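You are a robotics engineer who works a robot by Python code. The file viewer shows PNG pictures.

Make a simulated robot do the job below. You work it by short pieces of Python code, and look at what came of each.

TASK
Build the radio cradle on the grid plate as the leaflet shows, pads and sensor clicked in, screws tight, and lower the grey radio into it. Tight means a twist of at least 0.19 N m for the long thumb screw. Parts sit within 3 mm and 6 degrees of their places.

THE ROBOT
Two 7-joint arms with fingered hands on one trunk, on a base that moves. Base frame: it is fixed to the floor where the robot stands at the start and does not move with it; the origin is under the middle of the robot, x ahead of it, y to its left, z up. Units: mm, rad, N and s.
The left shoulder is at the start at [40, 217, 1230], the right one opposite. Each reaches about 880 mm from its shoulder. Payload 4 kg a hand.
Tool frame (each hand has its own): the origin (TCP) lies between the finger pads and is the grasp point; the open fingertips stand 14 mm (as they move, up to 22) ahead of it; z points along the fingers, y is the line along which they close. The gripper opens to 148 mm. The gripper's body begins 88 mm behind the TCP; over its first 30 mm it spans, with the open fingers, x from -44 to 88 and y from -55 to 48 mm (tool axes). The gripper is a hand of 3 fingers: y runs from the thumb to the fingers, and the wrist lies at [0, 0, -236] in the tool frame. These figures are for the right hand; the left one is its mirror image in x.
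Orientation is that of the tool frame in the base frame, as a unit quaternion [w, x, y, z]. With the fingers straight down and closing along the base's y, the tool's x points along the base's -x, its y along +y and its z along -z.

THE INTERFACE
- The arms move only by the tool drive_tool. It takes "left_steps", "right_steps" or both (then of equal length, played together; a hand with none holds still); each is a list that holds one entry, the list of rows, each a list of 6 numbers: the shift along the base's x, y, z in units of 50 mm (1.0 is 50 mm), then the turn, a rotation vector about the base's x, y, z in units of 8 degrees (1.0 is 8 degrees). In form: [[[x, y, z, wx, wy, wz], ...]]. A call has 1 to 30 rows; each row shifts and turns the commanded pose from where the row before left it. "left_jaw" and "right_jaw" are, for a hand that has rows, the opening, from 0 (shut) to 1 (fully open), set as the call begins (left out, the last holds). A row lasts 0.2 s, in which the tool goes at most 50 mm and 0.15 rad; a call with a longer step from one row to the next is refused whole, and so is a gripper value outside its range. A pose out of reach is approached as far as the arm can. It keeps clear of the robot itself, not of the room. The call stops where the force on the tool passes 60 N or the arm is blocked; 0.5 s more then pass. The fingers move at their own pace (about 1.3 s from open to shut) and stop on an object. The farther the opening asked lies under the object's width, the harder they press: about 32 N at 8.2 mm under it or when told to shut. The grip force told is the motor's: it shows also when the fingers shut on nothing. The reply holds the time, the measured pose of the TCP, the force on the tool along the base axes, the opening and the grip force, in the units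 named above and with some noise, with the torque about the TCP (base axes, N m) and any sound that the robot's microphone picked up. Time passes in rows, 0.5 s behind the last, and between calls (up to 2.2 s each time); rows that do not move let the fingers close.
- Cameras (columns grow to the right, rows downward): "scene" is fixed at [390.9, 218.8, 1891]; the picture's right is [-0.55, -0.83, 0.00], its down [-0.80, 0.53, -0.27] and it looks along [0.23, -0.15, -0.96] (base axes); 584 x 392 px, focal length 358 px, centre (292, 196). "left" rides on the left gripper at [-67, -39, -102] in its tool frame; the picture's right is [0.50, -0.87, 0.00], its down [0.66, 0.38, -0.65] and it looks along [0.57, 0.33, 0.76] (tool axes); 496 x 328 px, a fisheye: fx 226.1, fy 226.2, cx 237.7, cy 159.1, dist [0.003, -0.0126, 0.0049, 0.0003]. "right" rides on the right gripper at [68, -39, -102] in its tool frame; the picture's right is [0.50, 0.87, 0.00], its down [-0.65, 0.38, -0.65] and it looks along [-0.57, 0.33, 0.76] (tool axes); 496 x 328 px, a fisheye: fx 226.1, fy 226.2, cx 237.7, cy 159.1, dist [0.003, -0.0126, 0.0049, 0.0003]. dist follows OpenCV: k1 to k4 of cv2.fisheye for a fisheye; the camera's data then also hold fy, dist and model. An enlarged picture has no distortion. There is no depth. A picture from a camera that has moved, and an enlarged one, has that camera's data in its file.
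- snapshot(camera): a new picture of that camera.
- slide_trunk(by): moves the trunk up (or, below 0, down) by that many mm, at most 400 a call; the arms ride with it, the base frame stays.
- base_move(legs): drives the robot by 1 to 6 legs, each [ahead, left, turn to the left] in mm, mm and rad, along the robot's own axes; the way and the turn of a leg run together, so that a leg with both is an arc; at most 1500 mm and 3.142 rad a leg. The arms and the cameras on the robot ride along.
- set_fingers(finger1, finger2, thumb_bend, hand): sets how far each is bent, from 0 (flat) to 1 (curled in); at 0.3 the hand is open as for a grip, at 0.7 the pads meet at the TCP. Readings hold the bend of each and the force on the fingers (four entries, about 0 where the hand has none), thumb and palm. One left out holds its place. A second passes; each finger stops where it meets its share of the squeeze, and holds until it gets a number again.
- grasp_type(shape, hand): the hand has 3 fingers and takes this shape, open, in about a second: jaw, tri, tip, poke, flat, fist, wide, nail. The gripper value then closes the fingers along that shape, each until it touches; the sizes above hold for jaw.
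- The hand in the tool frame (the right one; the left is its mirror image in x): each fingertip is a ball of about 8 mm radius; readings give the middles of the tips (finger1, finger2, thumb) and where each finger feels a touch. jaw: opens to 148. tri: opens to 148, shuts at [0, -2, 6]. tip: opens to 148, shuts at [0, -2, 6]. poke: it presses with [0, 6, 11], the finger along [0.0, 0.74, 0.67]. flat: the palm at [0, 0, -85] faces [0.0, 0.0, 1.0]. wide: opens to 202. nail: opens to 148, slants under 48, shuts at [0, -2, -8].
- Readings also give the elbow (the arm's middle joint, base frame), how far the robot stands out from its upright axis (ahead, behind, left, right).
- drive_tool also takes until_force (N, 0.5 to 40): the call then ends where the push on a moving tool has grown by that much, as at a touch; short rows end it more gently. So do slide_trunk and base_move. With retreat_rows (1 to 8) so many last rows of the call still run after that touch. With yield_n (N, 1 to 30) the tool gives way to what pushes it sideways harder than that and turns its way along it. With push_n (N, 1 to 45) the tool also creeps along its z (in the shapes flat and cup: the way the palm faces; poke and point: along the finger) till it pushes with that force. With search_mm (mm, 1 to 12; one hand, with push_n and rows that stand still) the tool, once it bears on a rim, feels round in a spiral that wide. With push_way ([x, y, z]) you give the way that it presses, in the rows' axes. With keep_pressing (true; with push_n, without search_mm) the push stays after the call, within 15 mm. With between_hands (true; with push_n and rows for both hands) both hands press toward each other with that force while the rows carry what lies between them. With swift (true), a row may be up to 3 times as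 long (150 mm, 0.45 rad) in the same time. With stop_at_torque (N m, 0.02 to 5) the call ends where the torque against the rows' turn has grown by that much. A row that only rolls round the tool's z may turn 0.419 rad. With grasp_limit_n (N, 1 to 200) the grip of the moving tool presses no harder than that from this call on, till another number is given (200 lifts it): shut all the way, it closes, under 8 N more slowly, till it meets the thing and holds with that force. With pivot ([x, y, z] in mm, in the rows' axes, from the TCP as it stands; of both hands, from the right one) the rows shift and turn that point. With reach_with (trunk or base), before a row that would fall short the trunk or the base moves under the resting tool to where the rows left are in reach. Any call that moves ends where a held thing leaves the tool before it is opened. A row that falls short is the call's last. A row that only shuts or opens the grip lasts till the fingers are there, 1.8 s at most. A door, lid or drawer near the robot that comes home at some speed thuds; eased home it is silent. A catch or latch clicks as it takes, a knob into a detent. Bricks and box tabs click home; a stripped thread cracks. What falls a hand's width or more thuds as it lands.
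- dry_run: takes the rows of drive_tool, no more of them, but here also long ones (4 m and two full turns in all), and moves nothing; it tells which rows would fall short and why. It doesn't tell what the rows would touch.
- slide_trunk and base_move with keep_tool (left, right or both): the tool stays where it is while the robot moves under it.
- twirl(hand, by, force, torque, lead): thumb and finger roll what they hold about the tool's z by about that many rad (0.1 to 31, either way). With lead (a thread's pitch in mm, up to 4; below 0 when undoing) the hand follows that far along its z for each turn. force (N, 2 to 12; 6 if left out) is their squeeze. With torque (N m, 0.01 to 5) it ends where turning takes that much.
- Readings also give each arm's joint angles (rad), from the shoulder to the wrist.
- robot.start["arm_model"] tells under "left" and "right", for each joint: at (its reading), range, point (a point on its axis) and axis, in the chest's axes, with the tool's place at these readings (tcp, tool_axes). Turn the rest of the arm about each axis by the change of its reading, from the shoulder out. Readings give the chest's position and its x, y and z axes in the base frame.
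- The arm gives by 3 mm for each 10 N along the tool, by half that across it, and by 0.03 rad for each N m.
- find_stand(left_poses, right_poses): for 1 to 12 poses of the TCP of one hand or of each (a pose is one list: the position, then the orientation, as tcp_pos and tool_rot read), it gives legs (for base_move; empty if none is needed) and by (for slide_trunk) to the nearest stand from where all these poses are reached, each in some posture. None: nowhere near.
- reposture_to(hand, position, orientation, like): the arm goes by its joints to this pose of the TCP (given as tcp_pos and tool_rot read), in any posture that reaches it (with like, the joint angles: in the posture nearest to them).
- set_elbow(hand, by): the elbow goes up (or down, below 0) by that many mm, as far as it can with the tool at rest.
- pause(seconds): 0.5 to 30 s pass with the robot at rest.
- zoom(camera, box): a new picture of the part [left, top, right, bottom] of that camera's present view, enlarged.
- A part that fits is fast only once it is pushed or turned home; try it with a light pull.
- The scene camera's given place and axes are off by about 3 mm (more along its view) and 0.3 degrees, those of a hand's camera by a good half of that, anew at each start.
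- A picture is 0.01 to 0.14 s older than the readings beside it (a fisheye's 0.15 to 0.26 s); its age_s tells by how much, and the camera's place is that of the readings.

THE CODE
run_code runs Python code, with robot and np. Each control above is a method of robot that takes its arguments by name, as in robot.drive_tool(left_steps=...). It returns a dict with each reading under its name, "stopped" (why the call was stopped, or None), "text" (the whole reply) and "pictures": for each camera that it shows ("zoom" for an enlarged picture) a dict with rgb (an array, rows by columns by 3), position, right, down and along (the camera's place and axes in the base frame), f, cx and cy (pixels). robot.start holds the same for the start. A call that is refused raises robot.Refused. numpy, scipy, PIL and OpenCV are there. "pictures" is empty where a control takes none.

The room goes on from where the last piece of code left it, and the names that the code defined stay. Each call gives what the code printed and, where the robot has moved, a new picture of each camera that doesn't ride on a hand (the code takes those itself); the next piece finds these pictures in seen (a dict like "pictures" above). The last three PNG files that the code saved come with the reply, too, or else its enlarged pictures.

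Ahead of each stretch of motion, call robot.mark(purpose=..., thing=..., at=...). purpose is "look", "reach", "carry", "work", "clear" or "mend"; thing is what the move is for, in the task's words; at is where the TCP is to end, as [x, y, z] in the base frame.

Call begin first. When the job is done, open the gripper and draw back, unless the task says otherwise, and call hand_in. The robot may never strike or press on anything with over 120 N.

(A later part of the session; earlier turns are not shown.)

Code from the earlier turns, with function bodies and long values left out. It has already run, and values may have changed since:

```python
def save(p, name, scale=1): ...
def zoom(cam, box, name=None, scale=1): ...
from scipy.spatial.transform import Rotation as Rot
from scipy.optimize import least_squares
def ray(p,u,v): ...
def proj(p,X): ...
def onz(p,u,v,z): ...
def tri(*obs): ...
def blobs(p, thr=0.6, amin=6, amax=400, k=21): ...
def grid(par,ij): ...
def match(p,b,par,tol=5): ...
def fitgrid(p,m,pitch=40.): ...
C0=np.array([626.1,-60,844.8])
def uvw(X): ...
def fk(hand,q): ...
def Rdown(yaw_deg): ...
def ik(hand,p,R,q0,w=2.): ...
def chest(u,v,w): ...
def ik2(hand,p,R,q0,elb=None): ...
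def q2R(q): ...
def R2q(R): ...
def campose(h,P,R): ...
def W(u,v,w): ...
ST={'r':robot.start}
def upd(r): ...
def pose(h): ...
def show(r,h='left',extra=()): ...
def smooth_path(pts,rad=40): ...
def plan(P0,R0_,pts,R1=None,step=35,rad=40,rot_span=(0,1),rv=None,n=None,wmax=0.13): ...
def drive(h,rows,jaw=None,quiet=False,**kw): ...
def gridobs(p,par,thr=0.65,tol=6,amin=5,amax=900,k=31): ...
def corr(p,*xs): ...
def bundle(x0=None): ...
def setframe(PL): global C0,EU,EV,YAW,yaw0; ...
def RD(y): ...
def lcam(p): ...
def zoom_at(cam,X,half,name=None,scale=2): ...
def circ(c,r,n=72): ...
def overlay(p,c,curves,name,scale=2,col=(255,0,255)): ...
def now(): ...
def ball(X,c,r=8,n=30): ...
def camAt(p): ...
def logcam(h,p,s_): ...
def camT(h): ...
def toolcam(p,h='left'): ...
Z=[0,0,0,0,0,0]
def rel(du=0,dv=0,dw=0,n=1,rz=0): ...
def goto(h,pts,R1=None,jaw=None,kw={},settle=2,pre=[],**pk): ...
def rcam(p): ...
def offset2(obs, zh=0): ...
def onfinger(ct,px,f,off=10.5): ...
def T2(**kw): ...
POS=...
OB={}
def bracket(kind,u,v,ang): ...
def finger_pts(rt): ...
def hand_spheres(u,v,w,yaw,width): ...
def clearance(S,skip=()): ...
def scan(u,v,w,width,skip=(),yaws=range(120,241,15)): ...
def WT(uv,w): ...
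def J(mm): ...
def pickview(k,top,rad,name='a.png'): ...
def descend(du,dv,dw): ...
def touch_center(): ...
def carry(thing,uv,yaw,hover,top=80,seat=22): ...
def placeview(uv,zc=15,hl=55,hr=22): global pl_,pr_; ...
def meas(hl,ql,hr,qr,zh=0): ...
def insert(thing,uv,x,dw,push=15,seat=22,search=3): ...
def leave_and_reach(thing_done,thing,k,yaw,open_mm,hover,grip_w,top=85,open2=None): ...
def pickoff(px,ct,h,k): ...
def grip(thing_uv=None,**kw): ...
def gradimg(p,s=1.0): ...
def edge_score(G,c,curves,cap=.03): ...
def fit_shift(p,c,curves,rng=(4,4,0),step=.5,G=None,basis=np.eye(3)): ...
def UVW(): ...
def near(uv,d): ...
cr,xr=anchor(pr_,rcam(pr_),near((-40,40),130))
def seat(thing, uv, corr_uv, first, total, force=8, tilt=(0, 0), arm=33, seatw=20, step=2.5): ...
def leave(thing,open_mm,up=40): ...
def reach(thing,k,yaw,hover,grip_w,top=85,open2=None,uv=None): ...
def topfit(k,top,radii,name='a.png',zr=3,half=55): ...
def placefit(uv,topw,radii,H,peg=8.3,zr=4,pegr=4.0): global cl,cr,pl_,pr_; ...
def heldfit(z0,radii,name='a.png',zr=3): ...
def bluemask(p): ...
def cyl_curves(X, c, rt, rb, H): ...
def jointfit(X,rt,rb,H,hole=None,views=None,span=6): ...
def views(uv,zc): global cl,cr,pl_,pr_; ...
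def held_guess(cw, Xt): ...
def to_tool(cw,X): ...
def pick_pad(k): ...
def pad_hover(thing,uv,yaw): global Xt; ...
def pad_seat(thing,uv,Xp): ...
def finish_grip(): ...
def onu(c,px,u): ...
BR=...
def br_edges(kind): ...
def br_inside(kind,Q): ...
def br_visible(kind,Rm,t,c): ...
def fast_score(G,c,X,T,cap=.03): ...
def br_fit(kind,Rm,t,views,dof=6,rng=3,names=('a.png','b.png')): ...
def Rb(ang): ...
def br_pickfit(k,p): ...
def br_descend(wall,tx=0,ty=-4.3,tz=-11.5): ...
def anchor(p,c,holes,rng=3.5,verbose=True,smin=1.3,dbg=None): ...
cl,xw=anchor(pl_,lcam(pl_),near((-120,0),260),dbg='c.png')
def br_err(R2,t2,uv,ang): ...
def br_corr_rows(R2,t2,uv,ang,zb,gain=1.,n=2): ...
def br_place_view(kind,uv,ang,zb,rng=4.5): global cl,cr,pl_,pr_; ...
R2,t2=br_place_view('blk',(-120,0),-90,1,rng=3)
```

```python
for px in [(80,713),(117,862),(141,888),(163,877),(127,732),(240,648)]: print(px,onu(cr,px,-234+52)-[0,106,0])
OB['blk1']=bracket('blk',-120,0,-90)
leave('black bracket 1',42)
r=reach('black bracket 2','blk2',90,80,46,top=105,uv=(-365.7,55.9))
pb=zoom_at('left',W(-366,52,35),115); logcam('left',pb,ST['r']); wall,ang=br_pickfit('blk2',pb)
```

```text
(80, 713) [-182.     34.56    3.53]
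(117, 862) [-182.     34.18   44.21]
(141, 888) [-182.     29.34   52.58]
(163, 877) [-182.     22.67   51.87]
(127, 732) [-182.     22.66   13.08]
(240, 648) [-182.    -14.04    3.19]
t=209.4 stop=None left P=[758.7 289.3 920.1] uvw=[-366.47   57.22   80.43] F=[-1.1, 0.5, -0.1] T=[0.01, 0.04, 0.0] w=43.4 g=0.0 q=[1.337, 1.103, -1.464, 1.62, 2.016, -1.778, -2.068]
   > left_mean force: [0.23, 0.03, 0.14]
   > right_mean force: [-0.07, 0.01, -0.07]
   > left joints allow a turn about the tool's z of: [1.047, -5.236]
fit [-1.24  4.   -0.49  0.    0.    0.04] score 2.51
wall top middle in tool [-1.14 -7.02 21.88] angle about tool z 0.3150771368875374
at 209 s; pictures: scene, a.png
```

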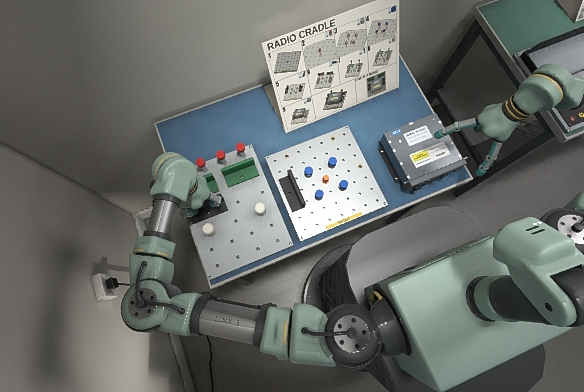

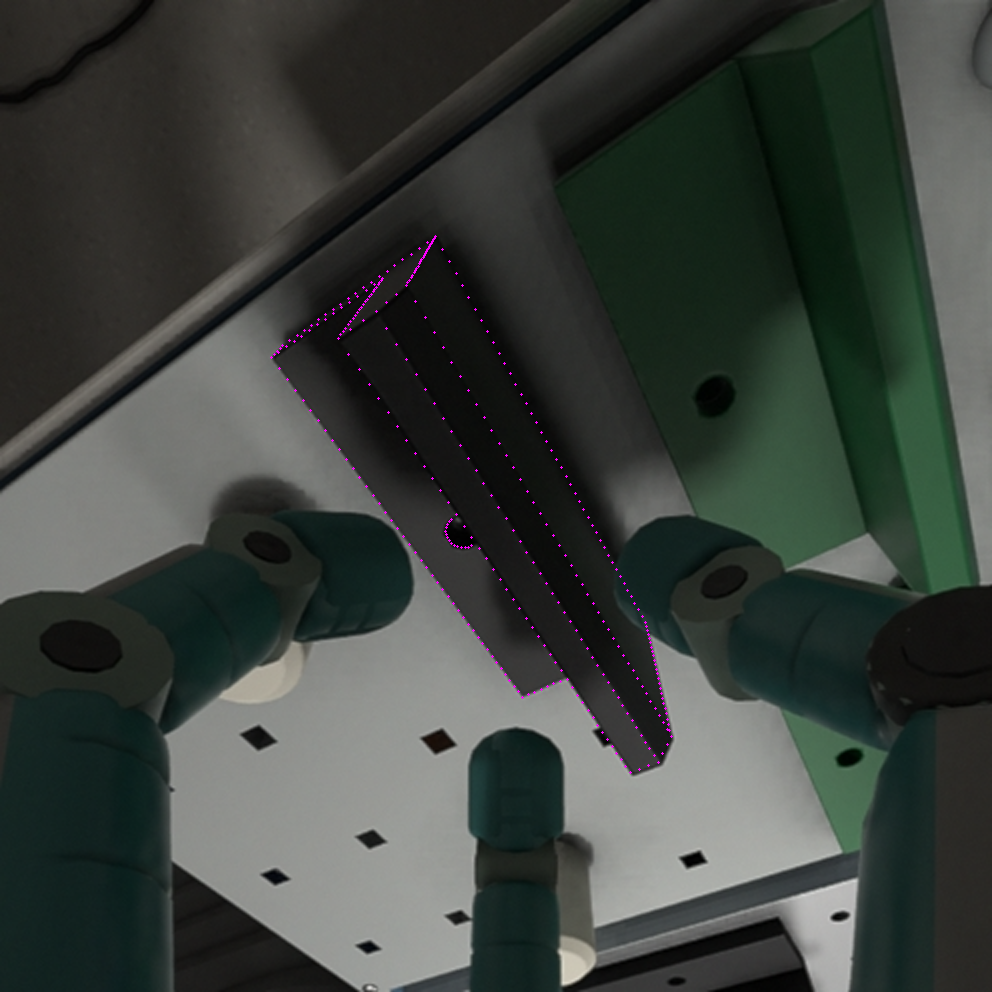

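```python
BR['grn']=dict(L=52,prof=[(-14,0),(34.5,0),(34.5,41.5),(29.7,49),(22.5,49),(22.5,10),(-14,10)],wy=28.5,th=12)
def br_inside(kind,Q):
    b=BR[kind]; x,y,z=Q[...,0],Q[...,1],Q[...,2]; e=.08; w0=b['wy']-b['th']/2; w1=b['wy']+b['th']/2; H=b['prof'][3][1]
    (y0,z0),(y1,z1)=b['prof'][2],b['prof'][3]
    base=(y>-14+e)&(y<w1-e)&(z>e)&(z<10-e); wall=(y>w0+e)&(y<w1-e)&(z>e)&(z<H-e)&((y-y0)*(z1-z0)+(z-z0)*(y0-y1)<-.5)
    return (np.abs(x)<b['L']-e)&(base|wall)
r=br_descend(wall,ty=-4.6)
r=drive('left',[Z]*4,jaw=0); print(r['left_finger forces'],r['left_fingertips'])
assert 9<r['left_width']<24 and r['left_finger forces'][4]>15
pb=zoom_at('left',W(-366,52,35),125); wall,ang=br_pickfit('blk2',pb)
```

```text
t=212.9 stop=None left P=[760.4 290.8 887.2] uvw=[-368.26   58.6    47.53] F=[-0.2, -0.2, 0.8] T=[-0.03, 0.04, 0.01] w=13.9 g=32.2 q=[1.265, 1.082, -1.457, 1.58, 1.946, -1.702, -2.119]
   > left_mean force: [-0.27, 0.01, 0.26]
   > left_touch: [-, -, [-0.5, -12.1, 4.7]]
   > right_mean force: [-0.04, -0.06, 0.07]
   > left joints allow a turn about the tool's z of: [0.873, -5.236]
[0.1, 0.0, 0.1, 0.0, 26.8, 0.1] [[-5.7, 5.8, 3.2], [3.9, 4.1, 5.0], [-0.1, -16.5, 4.8]]
fit [-3.07  5.58 -1.93  0.    0.    0.1 ] score 2.11
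wall top middle in tool [-1.15 -7.02 -9.59] angle about tool z 0.26288180177888565
at 213 s; pictures: scene, a.png
```

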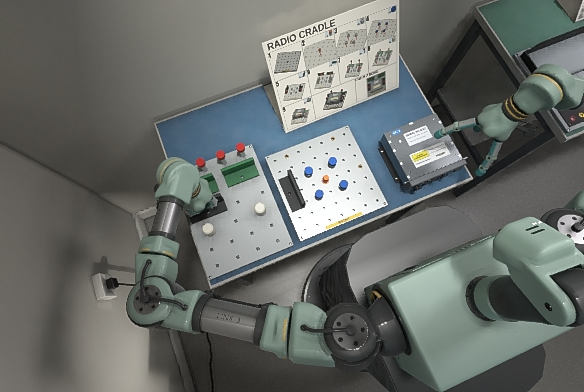

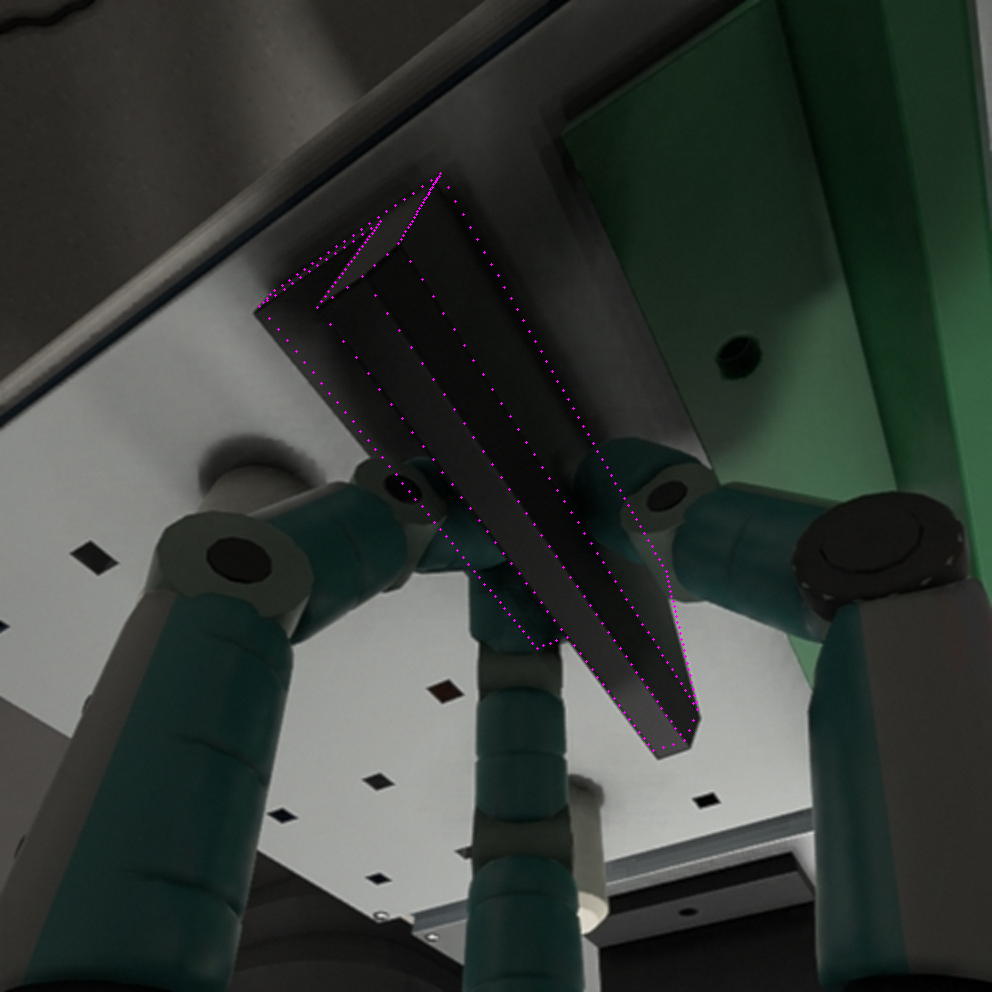

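```python
def br_carry(thing,tuv,yaw,hover,top=128,span=(.13,.85)):
    P=uvw(pose('left')[0]); robot.mark(purpose='carry',thing=thing,at=WT(tuv,hover-19).tolist())
    pre=rel(0,0,5)+rel(0,0,12); P0,R0_=pose('left'); P0=P0+[0,0,17]
    rv=np.array([0,0,np.radians(yaw)])
    Rt=RD(round((np.degrees(np.arctan2(-R0_[1,0],-R0_[0,0]))-YAW+yaw)/90)*90)
    rv=rv+Rot.from_matrix(Rt@(Rot.from_rotvec(rv).as_matrix()@R0_).T).as_rotvec()*[0,0,1]
    rows=pre+plan(P0,R0_,[W(P[0],P[1],top),WT(tuv,top),WT(tuv,hover)],rv=rv,rot_span=span,rad=35,wmax=.145)+[Z]*3
    while len(rows)>30:
        r=drive('left',rows[:min(30,len(rows)-8)],quiet=True); assert r['stopped'] is None; rows=rows[min(30,len(rows)-8):]
    return drive('left',rows)
r=br_carry('black bracket 2',(103,0),90,66)
R2,t2=br_place_view('blk',(120,0),90,19)
```

```text
t=219.0 stop=None left P=[ 612.4 -159.5  906.5] uvw=[101.91  -1.51  66.83] F=[0.0, 0.5, 0.2] T=[0.0, 0.0, 0.02] w=14.4 g=32.0 q=[1.597, 0.082, -1.888, 1.705, 1.979, -1.487, 0.476]
   > left_mean force: [0.12, 0.1, -1.35]
   > left_touch: [-, -, [-0.9, -12.0, 5.5]]
   > right_mean force: [0.0, 0.11, 0.16]
   > left joints allow a turn about the tool's z of: [4.014, -3.142]
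 anchor 11 / 20 cam shift uvw [3.1  0.36 0.36] rot [-0.   -0.02 -0.09] med px 0.10455021707639389
 anchor 6 / 25 cam shift uvw [ 0.45 -0.3  -0.67] rot [-0.05 -0.06  0.07] med px 0.09006838175403686
fit [-1.64 -1.26  3.6  -0.02  0.29 -1.39] score 4.59
origin [121.26  -2.32  22.6 ] rot uvw [-0.29 -0.02 -1.39] pin errors [array([ 0.29, -2.35, 13.81]), array([ 2.23, -2.38, 13.4 ])]
at 219 s; pictures: scene, a.png, b.png
```

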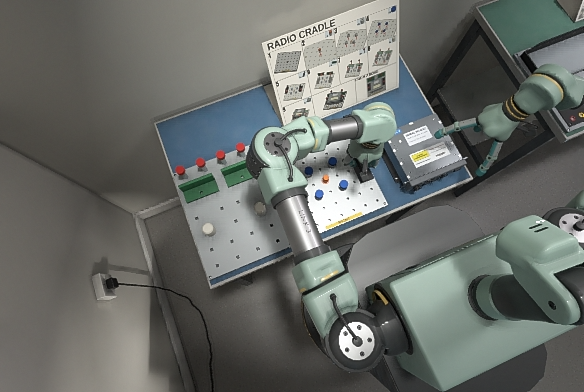

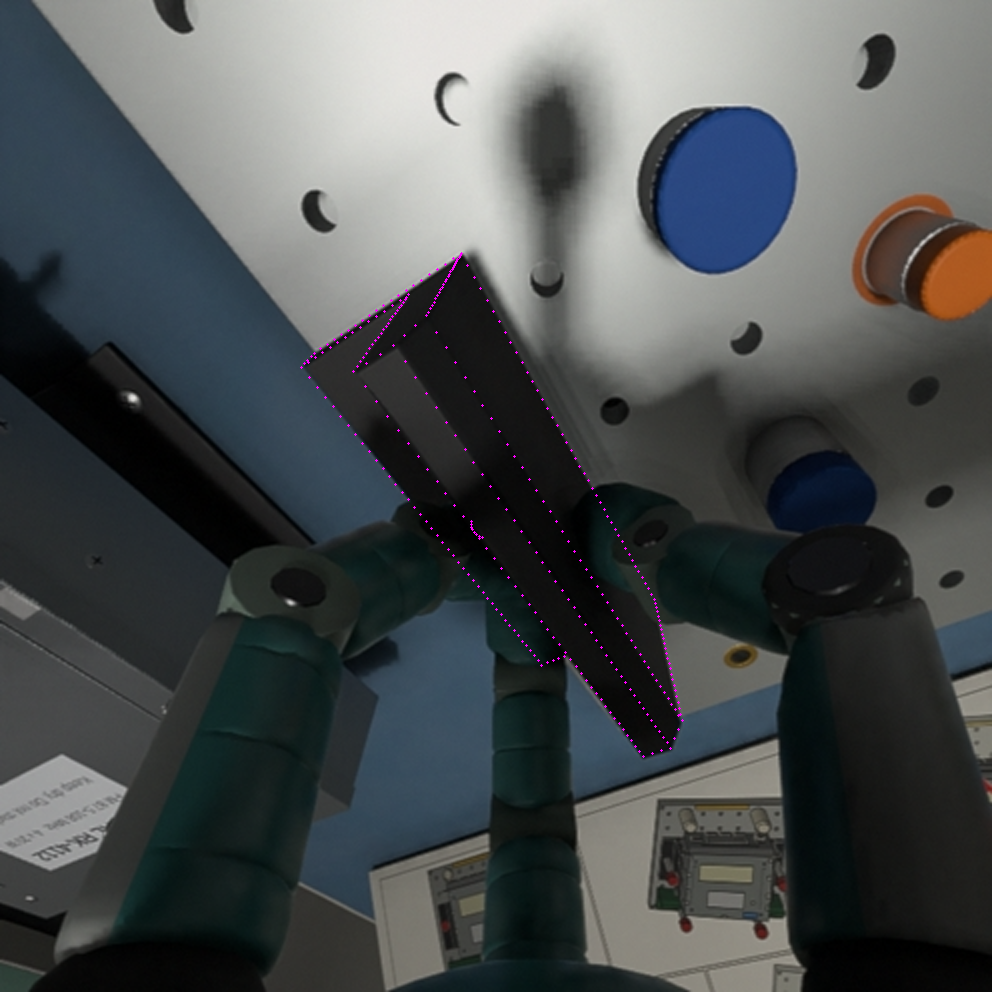

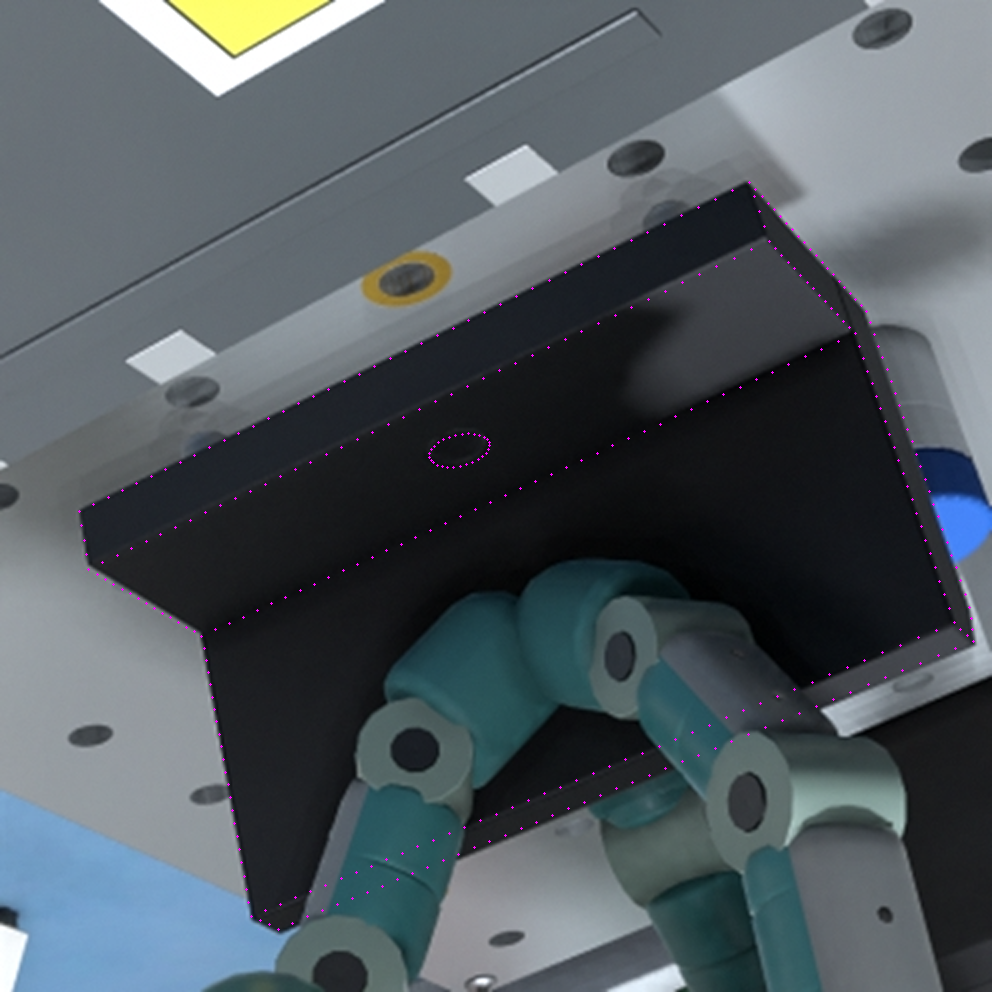

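```python
def br_seat(thing,kind,uv,ang,R2,t2):
    drive('left',br_corr_rows(R2,t2,uv,ang,13.5)+[Z]*2,quiet=True)
    R2,t2=br_place_view(kind,uv,ang,13,rng=3); rv,pins=br_err(R2,t2,uv,ang); err=max(np.hypot(*p[:2]) for p in pins)
    assert err<3.5
    P=uvw(pose('left')[0]); robot.mark(purpose='work',thing=thing,at=W(P[0],P[1],P[2]-13).tolist())
    pre=br_corr_rows(R2,t2,uv,ang,uvw(t2)[2]-.5,.85,1) if err>.7 else []
    r=drive('left',pre+rel(0,0,-20,8),until_force=8)
    return br_place_view(kind,uv,ang,1,rng=3)
R2,t2=br_seat('black bracket 2','blk',(120,0),90,R2,t2)
```

```text
anchor 10 / 19 cam shift uvw [ 1.69 -0.41  2.88] rot [ 0.07 -0.05 -0.02] med px 0.0498956065645757
 anchor 9 / 25 cam shift uvw [ 0.29 -0.22 -0.86] rot [-0.03 -0.08  0.04] med px 0.16048280231256484
fit [-0.22  1.08  0.73 -0.05 -0.02  0.11] score 4.63
origin [118.94  -0.16  13.75] rot uvw [ 0.02 -0.05  0.11] pin errors [array([-0.98, -0.16,  4.74]), array([-1.13, -0.16,  4.77])]
origin [118.94  -0.16  13.75] rot uvw [ 0.02 -0.05  0.11] pin errors [array([-0.98, -0.16,  4.74]), array([-1.13, -0.16,  4.77])]
t=222.1 stop=stopped in row 9 (left hand): the force on the tool changed by as much as was asked; the commanded pose now lies on the row's line, as far along as the tool got left P=[ 615.7 -160.7  885.9] uvw=[102.47   1.96  46.23] F=[-1.3, 2.5, 1.2] T=[0.04, -0.01, 0.02] w=14.5 g=32.1 q=[1.555, 0.072, -1.909, 1.676, 1.929, -1.463, 0.492]
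   > left_touch: [-, -, [-0.1, -12.2, 5.3]]
   > left joints allow a turn about the tool's z of: [3.665, -2.967]
   > stopped in row 9 (left hand): the force on the tool changed by as much as was asked; the commanded pose now lies on the row's line, as far along as the tool got
 anchor 10 / 19 cam shift uvw [1.42 0.32 1.  ] rot [ 0.03  0.16 -0.09] med px 0.05957263268049928
 anchor 8 / 24 cam shift uvw [ 0.22  0.04 -0.66] rot [ 0.01 -0.09  0.02] med px 0.08026706928771432
fit [ 0.28 -0.31 -0.99  0.01  0.43  0.05] score 4.1
origin [120.31   0.12   0.01] rot uvw [-0.43  0.01  0.05] pin errors [array([ 0.35,  0.05, -8.69]), array([ 0.27,  0.05, -9.29])]
at 222 s; pictures: scene, a.png, b.png
```

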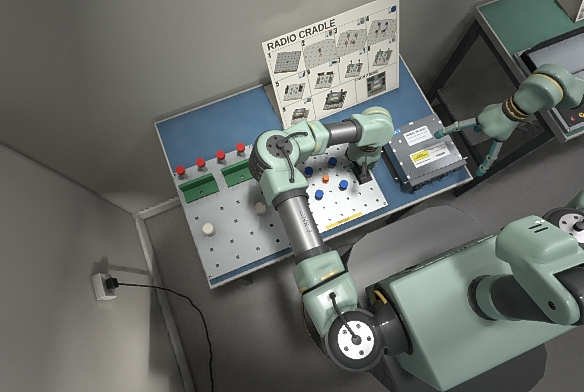

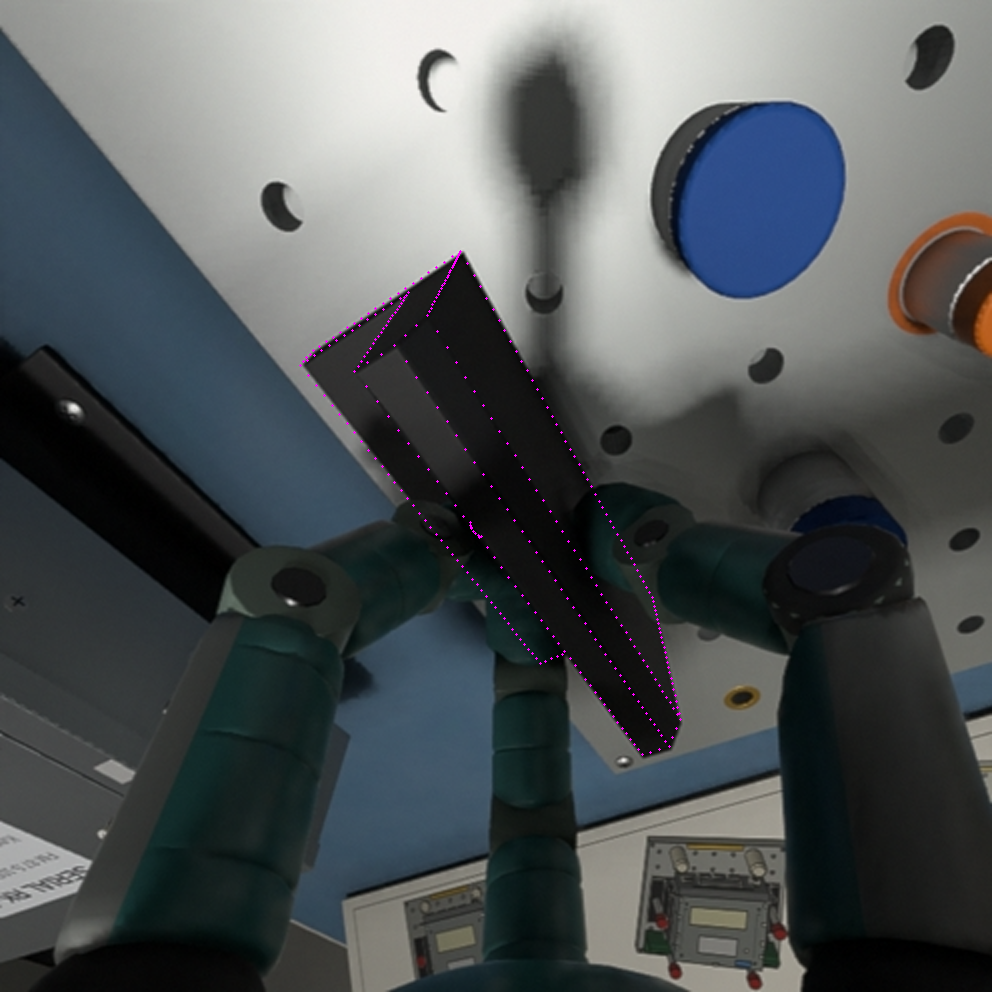

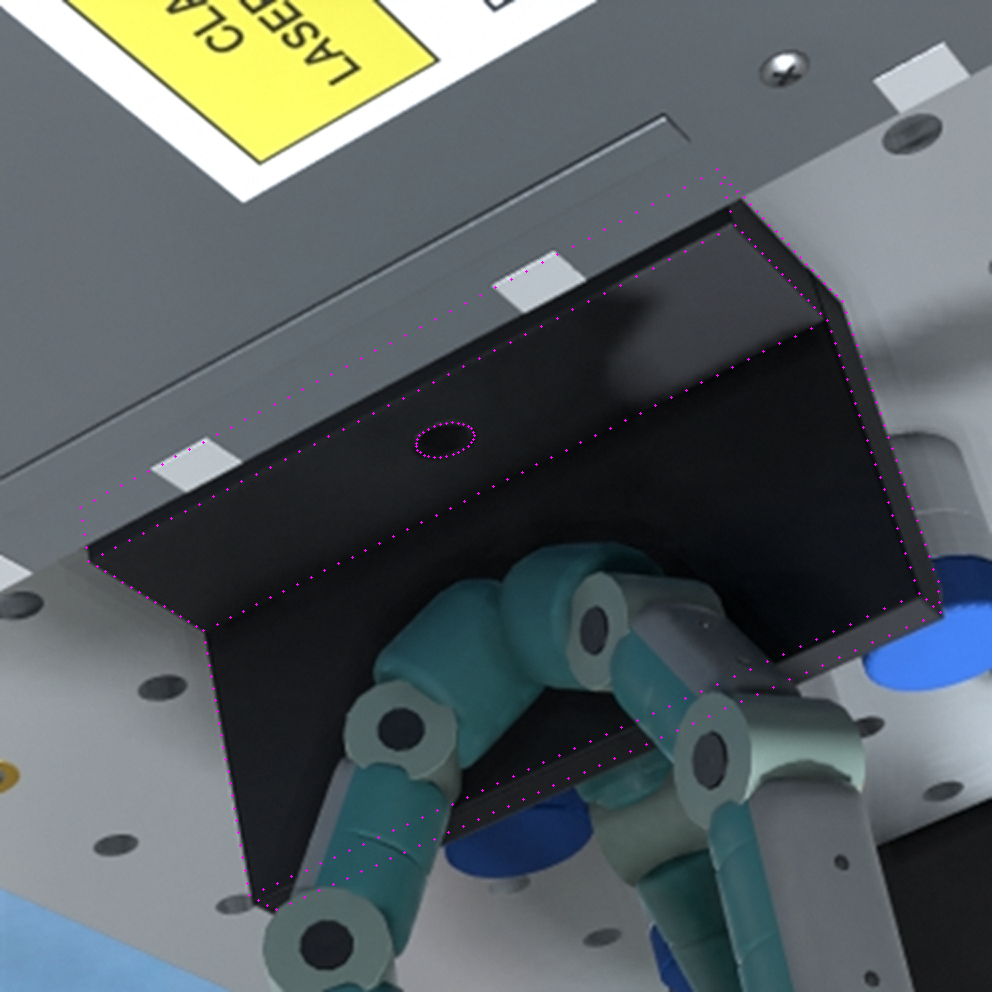

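```python
OB['blk2']=bracket('blk',120,0,90)
print([clearance(hand_spheres(u,97.5,37,270,w_)) for u in(-77,77) for w_ in (14,36)])
leave('black bracket 2',42)
r=reach('green bracket 1','grn1',90,88,39,top=112,uv=(-237,131),open2=38)
pb=zoom_at('left',W(-234,125,35),115); logcam('left',pb,ST['r']); wall,ang=br_pickfit('grn1',pb)
```

```text
[(np.float64(2.2), 'blk1'), (np.float64(2.2), 'blk1'), (np.float64(2.2), 'blk2'), (np.float64(2.2), 'blk2')]
t=228.7 stop=None left P=[807.  151.2 930.3] uvw=[-240.    130.78   90.63] F=[-1.0, -0.1, 0.5] T=[0.03, 0.0, 0.0] w=37.3 g=0.0 q=[1.391, 0.754, -1.471, 1.442, 2.035, -1.855, -1.873]
   > left_mean force: [0.16, -0.24, 0.15]
   > right_mean force: [-0.25, 0.11, -0.3]
   > left joints allow a turn about the tool's z of: [1.222, -5.236]
fit [-0.76  2.3   0.93  0.    0.    0.07] score 2.33
wall top middle in tool [ 4.51 -5.95 38.67] angle about tool z -0.19885166010022248
at 229 s; pictures: scene, a.png
```

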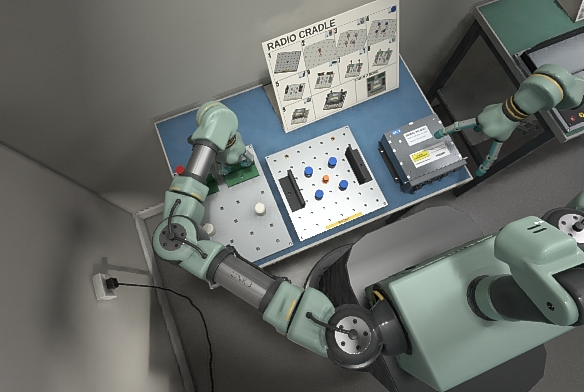

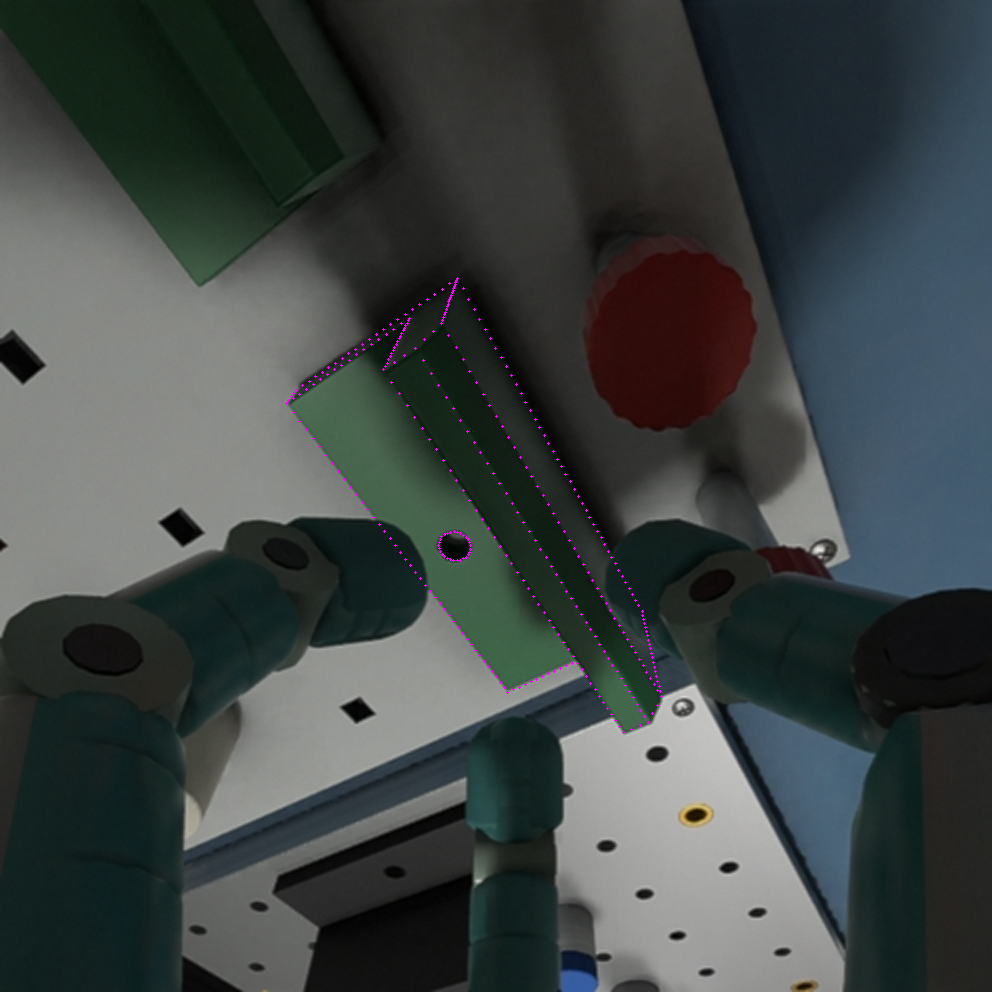

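```python
r=br_descend(wall,tx=4.5,ty=-5.3,tz=-10.5); print(r['stopped'],r['left_force'])
r=drive('left',[Z]*4,jaw=0); print(r['left_finger forces'],r['left_fingertips'])
assert 9<r['left_width']<24 and r['left_finger forces'][4]>15
pb=zoom_at('left',W(-234,125,30),125); wall,ang=br_pickfit('grn1',pb)
P0,R0_=pose('left'); P=uvw(P0)
rows=plan(P0+[0,0,17],R0_,[W(P[0],P[1],135),WT((-75.5,98),135),WT((-75.5,98),58)],rv=[0,0,np.pi],rot_span=(.16,.86),rad=35,wmax=.145); print(len(rows))
```

```text
None [0.4, -0.6, 0.6]
t=232.1 stop=None left P=[807.9 150.7 878. ] uvw=[-239.68  131.76   38.33] F=[-0.2, -0.4, -0.9] T=[-0.02, -0.01, -0.04] w=14.8 g=32.1 q=[1.288, 0.731, -1.454, 1.393, 1.925, -1.763, -1.939]
   > left_mean force: [-0.18, 0.02, -0.05]
   > left_touch: [-, -, [0.0, -12.4, 4.6]]
   > right_mean force: [0.01, 0.04, -0.17]
   > left joints allow a turn about the tool's z of: [1.047, -5.236]
[0.0, 0.0, 0.0, 0.1, 30.1, 0.0] [[-5.7, 5.7, 2.4], [5.0, 5.3, 2.2], [0.2, -15.8, 4.3]]
fit [-1.21  3.15 -2.65  0.    0.    0.14] score 1.72
wall top middle in tool [  3.75  -5.55 -10.05] angle about tool z -0.35593161319337374
39
at 232 s; pictures: scene, a.png
```

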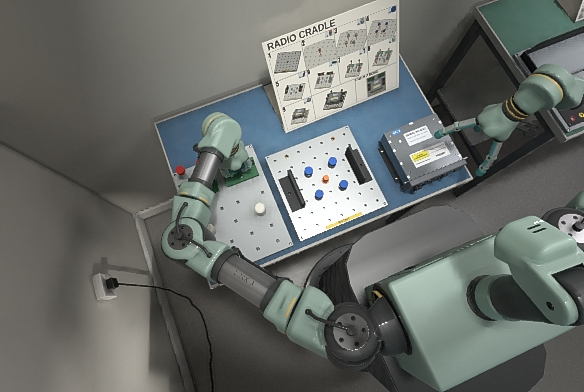

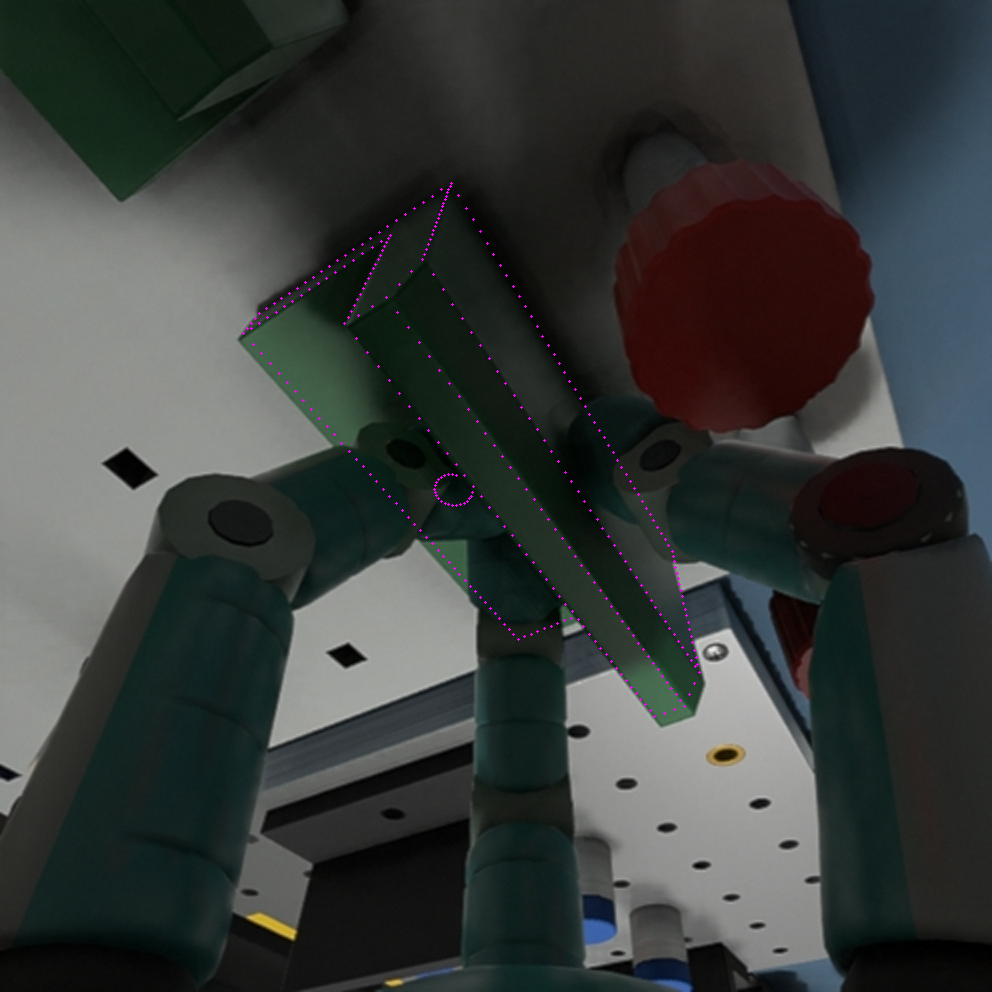

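```python
def sim_clear(rows,pts_tool,skip,width=14):
    P,R=pose('left'); worst=(1e9,None)
    for i,row in enumerate(rows):
        for f in(.5,.5):
            P=P+np.array(row[:3])*50*f; R=Rot.from_rotvec(np.array(row[3:])*np.radians(8)*f).as_matrix()@R
            yaw=np.degrees(np.arctan2(-R[1,0],-R[0,0]))-YAW; u=uvw(P)
            S=hand_spheres(*u,yaw,width)
            if pts_tool is not None: S=np.vstack([S,np.c_[(pts_tool@R.T+P-C0)@UVW().T,np.zeros(len(pts_tool))]])
            c=clearance(S,skip)
            if c[0]<worst[0]: worst=(c[0],c[1],i)
    return worst
def br_pts_tool(k):
    P,R=pose('left'); X=np.vstack(br_edges(k[:3])+[np.array([[s,0,-10.] for s in(-44,-36,36,44)])]); return (X@Rb(0).T+WT(POS[k],2)-P)@R
def green_rows(tuv):
    P0,R0_=pose('left'); P=uvw(P0); lift=rel(0,0,5)+rel(0,0,12)+rel(0,0,24)+rel(0,0,28); P1=P0+[0,0,69]
    rv=np.array([0,0,np.pi]); rv=rv+Rot.from_matrix(RD(270)@(Rot.from_rotvec(rv).as_matrix()@R0_).T).as_rotvec()*[0,0,1]
    path=smooth_path([P1,W(P[0],P[1],140),WT(tuv,140),WT(tuv,104)],30); s=np.r_[0,np.cumsum(np.linalg.norm(np.diff(path,axis=0),axis=1))]
    N=23; f=np.linspace(0,1,N+1); PP=np.stack([np.interp(f*s[-1],s,path[:,k]) for k in range(3)],1)
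    wgt=np.ones(N); wgt[[0,-1]]=.5; wgt/=wgt.sum()
    mid=np.c_[np.diff(PP,axis=0)/50,wgt[:,None]*rv/np.radians(8)].tolist()
    return lift+mid, rel(0,0,-16)+rel(0,0,-16)+rel(0,0,-10)+rel(0,0,-4)+[Z]*3
a,b=green_rows((-76,98)); print(len(a),sim_clear(a[3:]and a+b,br_pts_tool('grn1'),['grn1']),sim_clear(a,br_pts_tool('grn1'),['grn1']))
assert sim_clear(a+b,br_pts_tool('grn1'),['grn1'])[0]>2
robot.mark(purpose='carry',thing='green bracket 1',at=WT((-76,98),37).tolist())
r=drive('left',a+b[:3],quiet=True); assert r['stopped'] is None
r=drive('left',b[3:6])
R2,t2=br_place_view('grn',(-80,120),180,20)
```

```text
27 (np.float64(4.5), 'scr2', 0) (np.float64(4.5), 'scr2', 0)
t=239.4 stop=None left P=[742.   -2.9 900.4] uvw=[-76.38  96.12  60.73] F=[0.4, -0.9, -1.1] T=[-0.02, -0.01, -0.01] w=14.9 g=31.8 q=[1.712, 0.405, -2.119, 1.585, 2.059, -1.272, 1.461]
   > left_mean force: [0.08, -0.36, -0.86]
   > left_touch: [-, -, [0.5, -11.8, 5.4]]
   > right_mean force: [-0.23, -0.19, -0.17]
   > left joints allow a turn about the tool's z of: [4.712, -1.745]
 anchor 9 / 13 cam shift uvw [2.16 0.77 0.18] rot [ 0.    0.03 -0.1 ] med px 0.05046282407937497
 anchor 8 / 17 cam shift uvw [ 0.64  0.18 -0.31] rot [ 0.01 -0.03  0.06] med px 0.06663776404968047
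fit [-0.03 -0.28  4.99  0.22  0.51  0.22] score 3.23
origin [-79.86 120.19  24.88] rot uvw [-0.22 -0.51  0.22] pin errors [array([ 0.22,  0.31, 16.24]), array([ 0.22, -0.  , 15.53])]
at 239 s; pictures: scene, a.png, b.png
```

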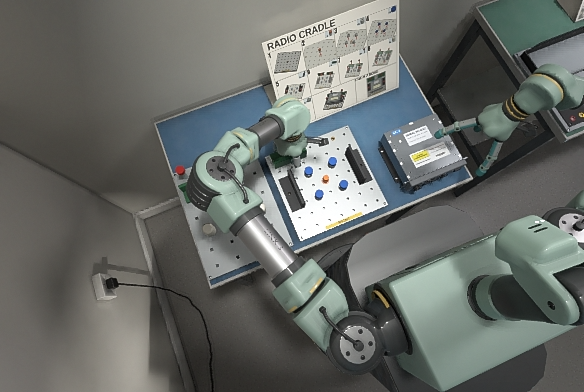

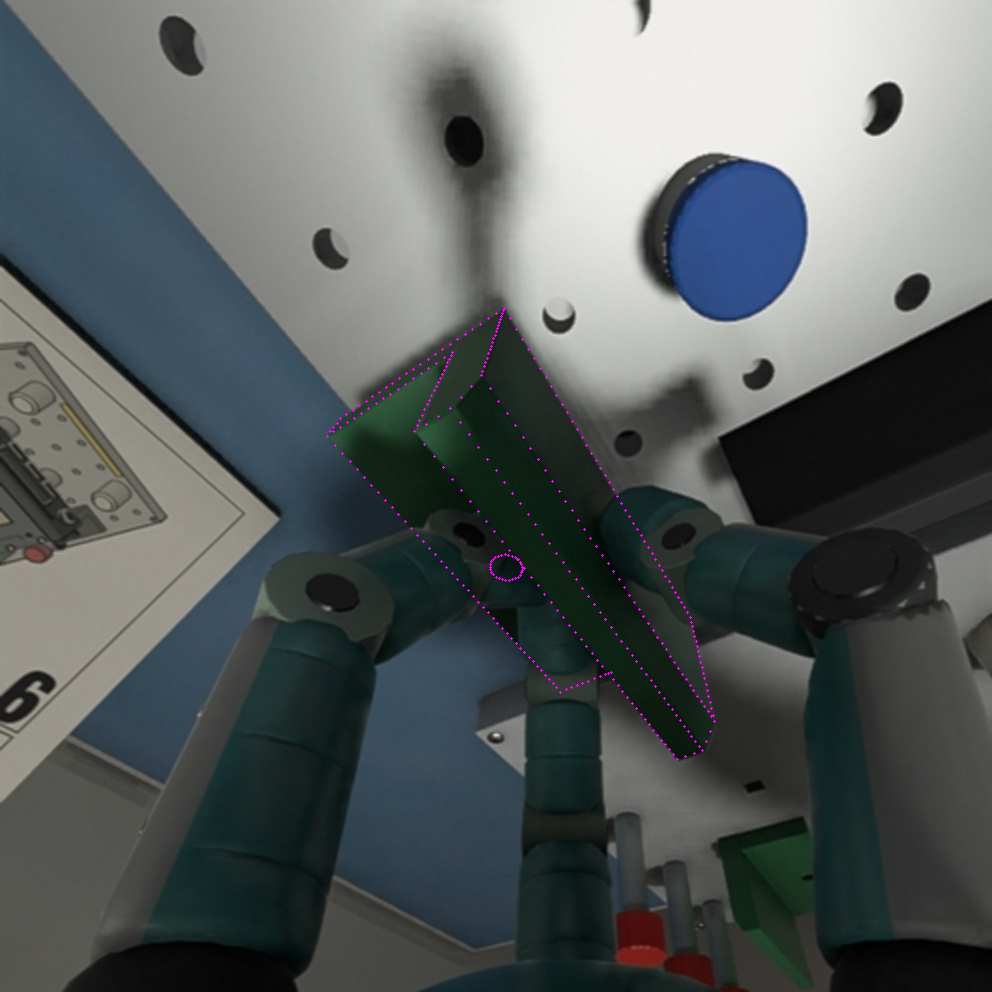

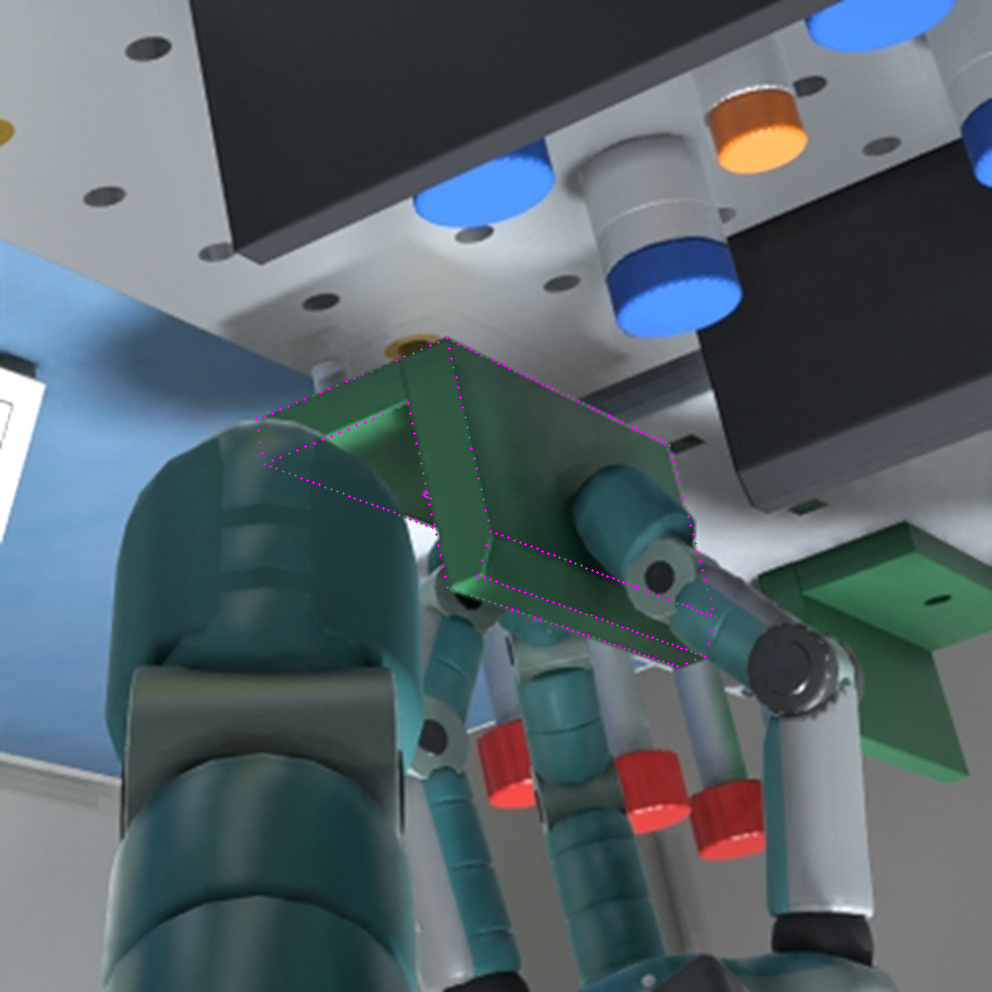

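```python
R2,t2=br_seat('green bracket 1','grn',(-80,120),180,R2,t2)
```

```text
anchor 8 / 13 cam shift uvw [-0.3  -0.65  0.33] rot [0.   0.03 0.01] med px 0.06785295368470656
 anchor 8 / 17 cam shift uvw [ 0.3   0.4  -0.69] rot [-0.   -0.01  0.03] med px 0.0839737600066286
fit [-0.95  1.14  0.26  0.3  -0.25  0.02] score 3.56
origin [-79.17 118.73  13.11] rot uvw [-0.3   0.25  0.02] pin errors [array([ 0.79, -1.3 ,  3.94]), array([ 0.79, -1.33,  4.29])]
origin [-79.17 118.73  13.11] rot uvw [-0.3   0.25  0.02] pin errors [array([ 0.79, -1.3 ,  3.94]), array([ 0.79, -1.33,  4.29])]
t=241.8 stop=stopped in row 5 (left hand): the force on the tool changed by as much as was asked; the commanded pose now lies on the row's line, as far along as the tool got left P=[743.5  -1.4 883.6] uvw=[-78.14  97.31  43.93] F=[-0.1, -0.2, -2.3] T=[0.0, 0.0, -0.03] w=14.9 g=32.6 q=[1.681, 0.4, -2.126, 1.576, 2.014, -1.25, 1.47]
   > left_touch: [-, -, [0.2, -11.9, 4.8]]
   > left joints allow a turn about the tool's z of: [4.712, -1.745]
   > stopped in row 5 (left hand): the force on the tool changed by as much as was asked; the commanded pose now lies on the row's line, as far along as the tool got
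 anchor 8 / 13 cam shift uvw [-0.06 -0.2  -1.14] rot [-0.    0.11 -0.04] med px 0.05478692750183711
 anchor 9 / 20 cam shift uvw [ 0.69  3.51 -0.27] rot [0.01 0.07 0.12] med px 0.09975100579067941
fit [ 0.72 -0.47  5.8   1.24  0.72 -0.14] score 3.53
origin [-80.33 119.92   6.19] rot uvw [-1.24 -0.72 -0.14] pin errors [array([-0.22, -0.36, -2.3 ]), array([-0.21, -0.18, -3.31])]
at 242 s; pictures: scene, a.png, b.png
```

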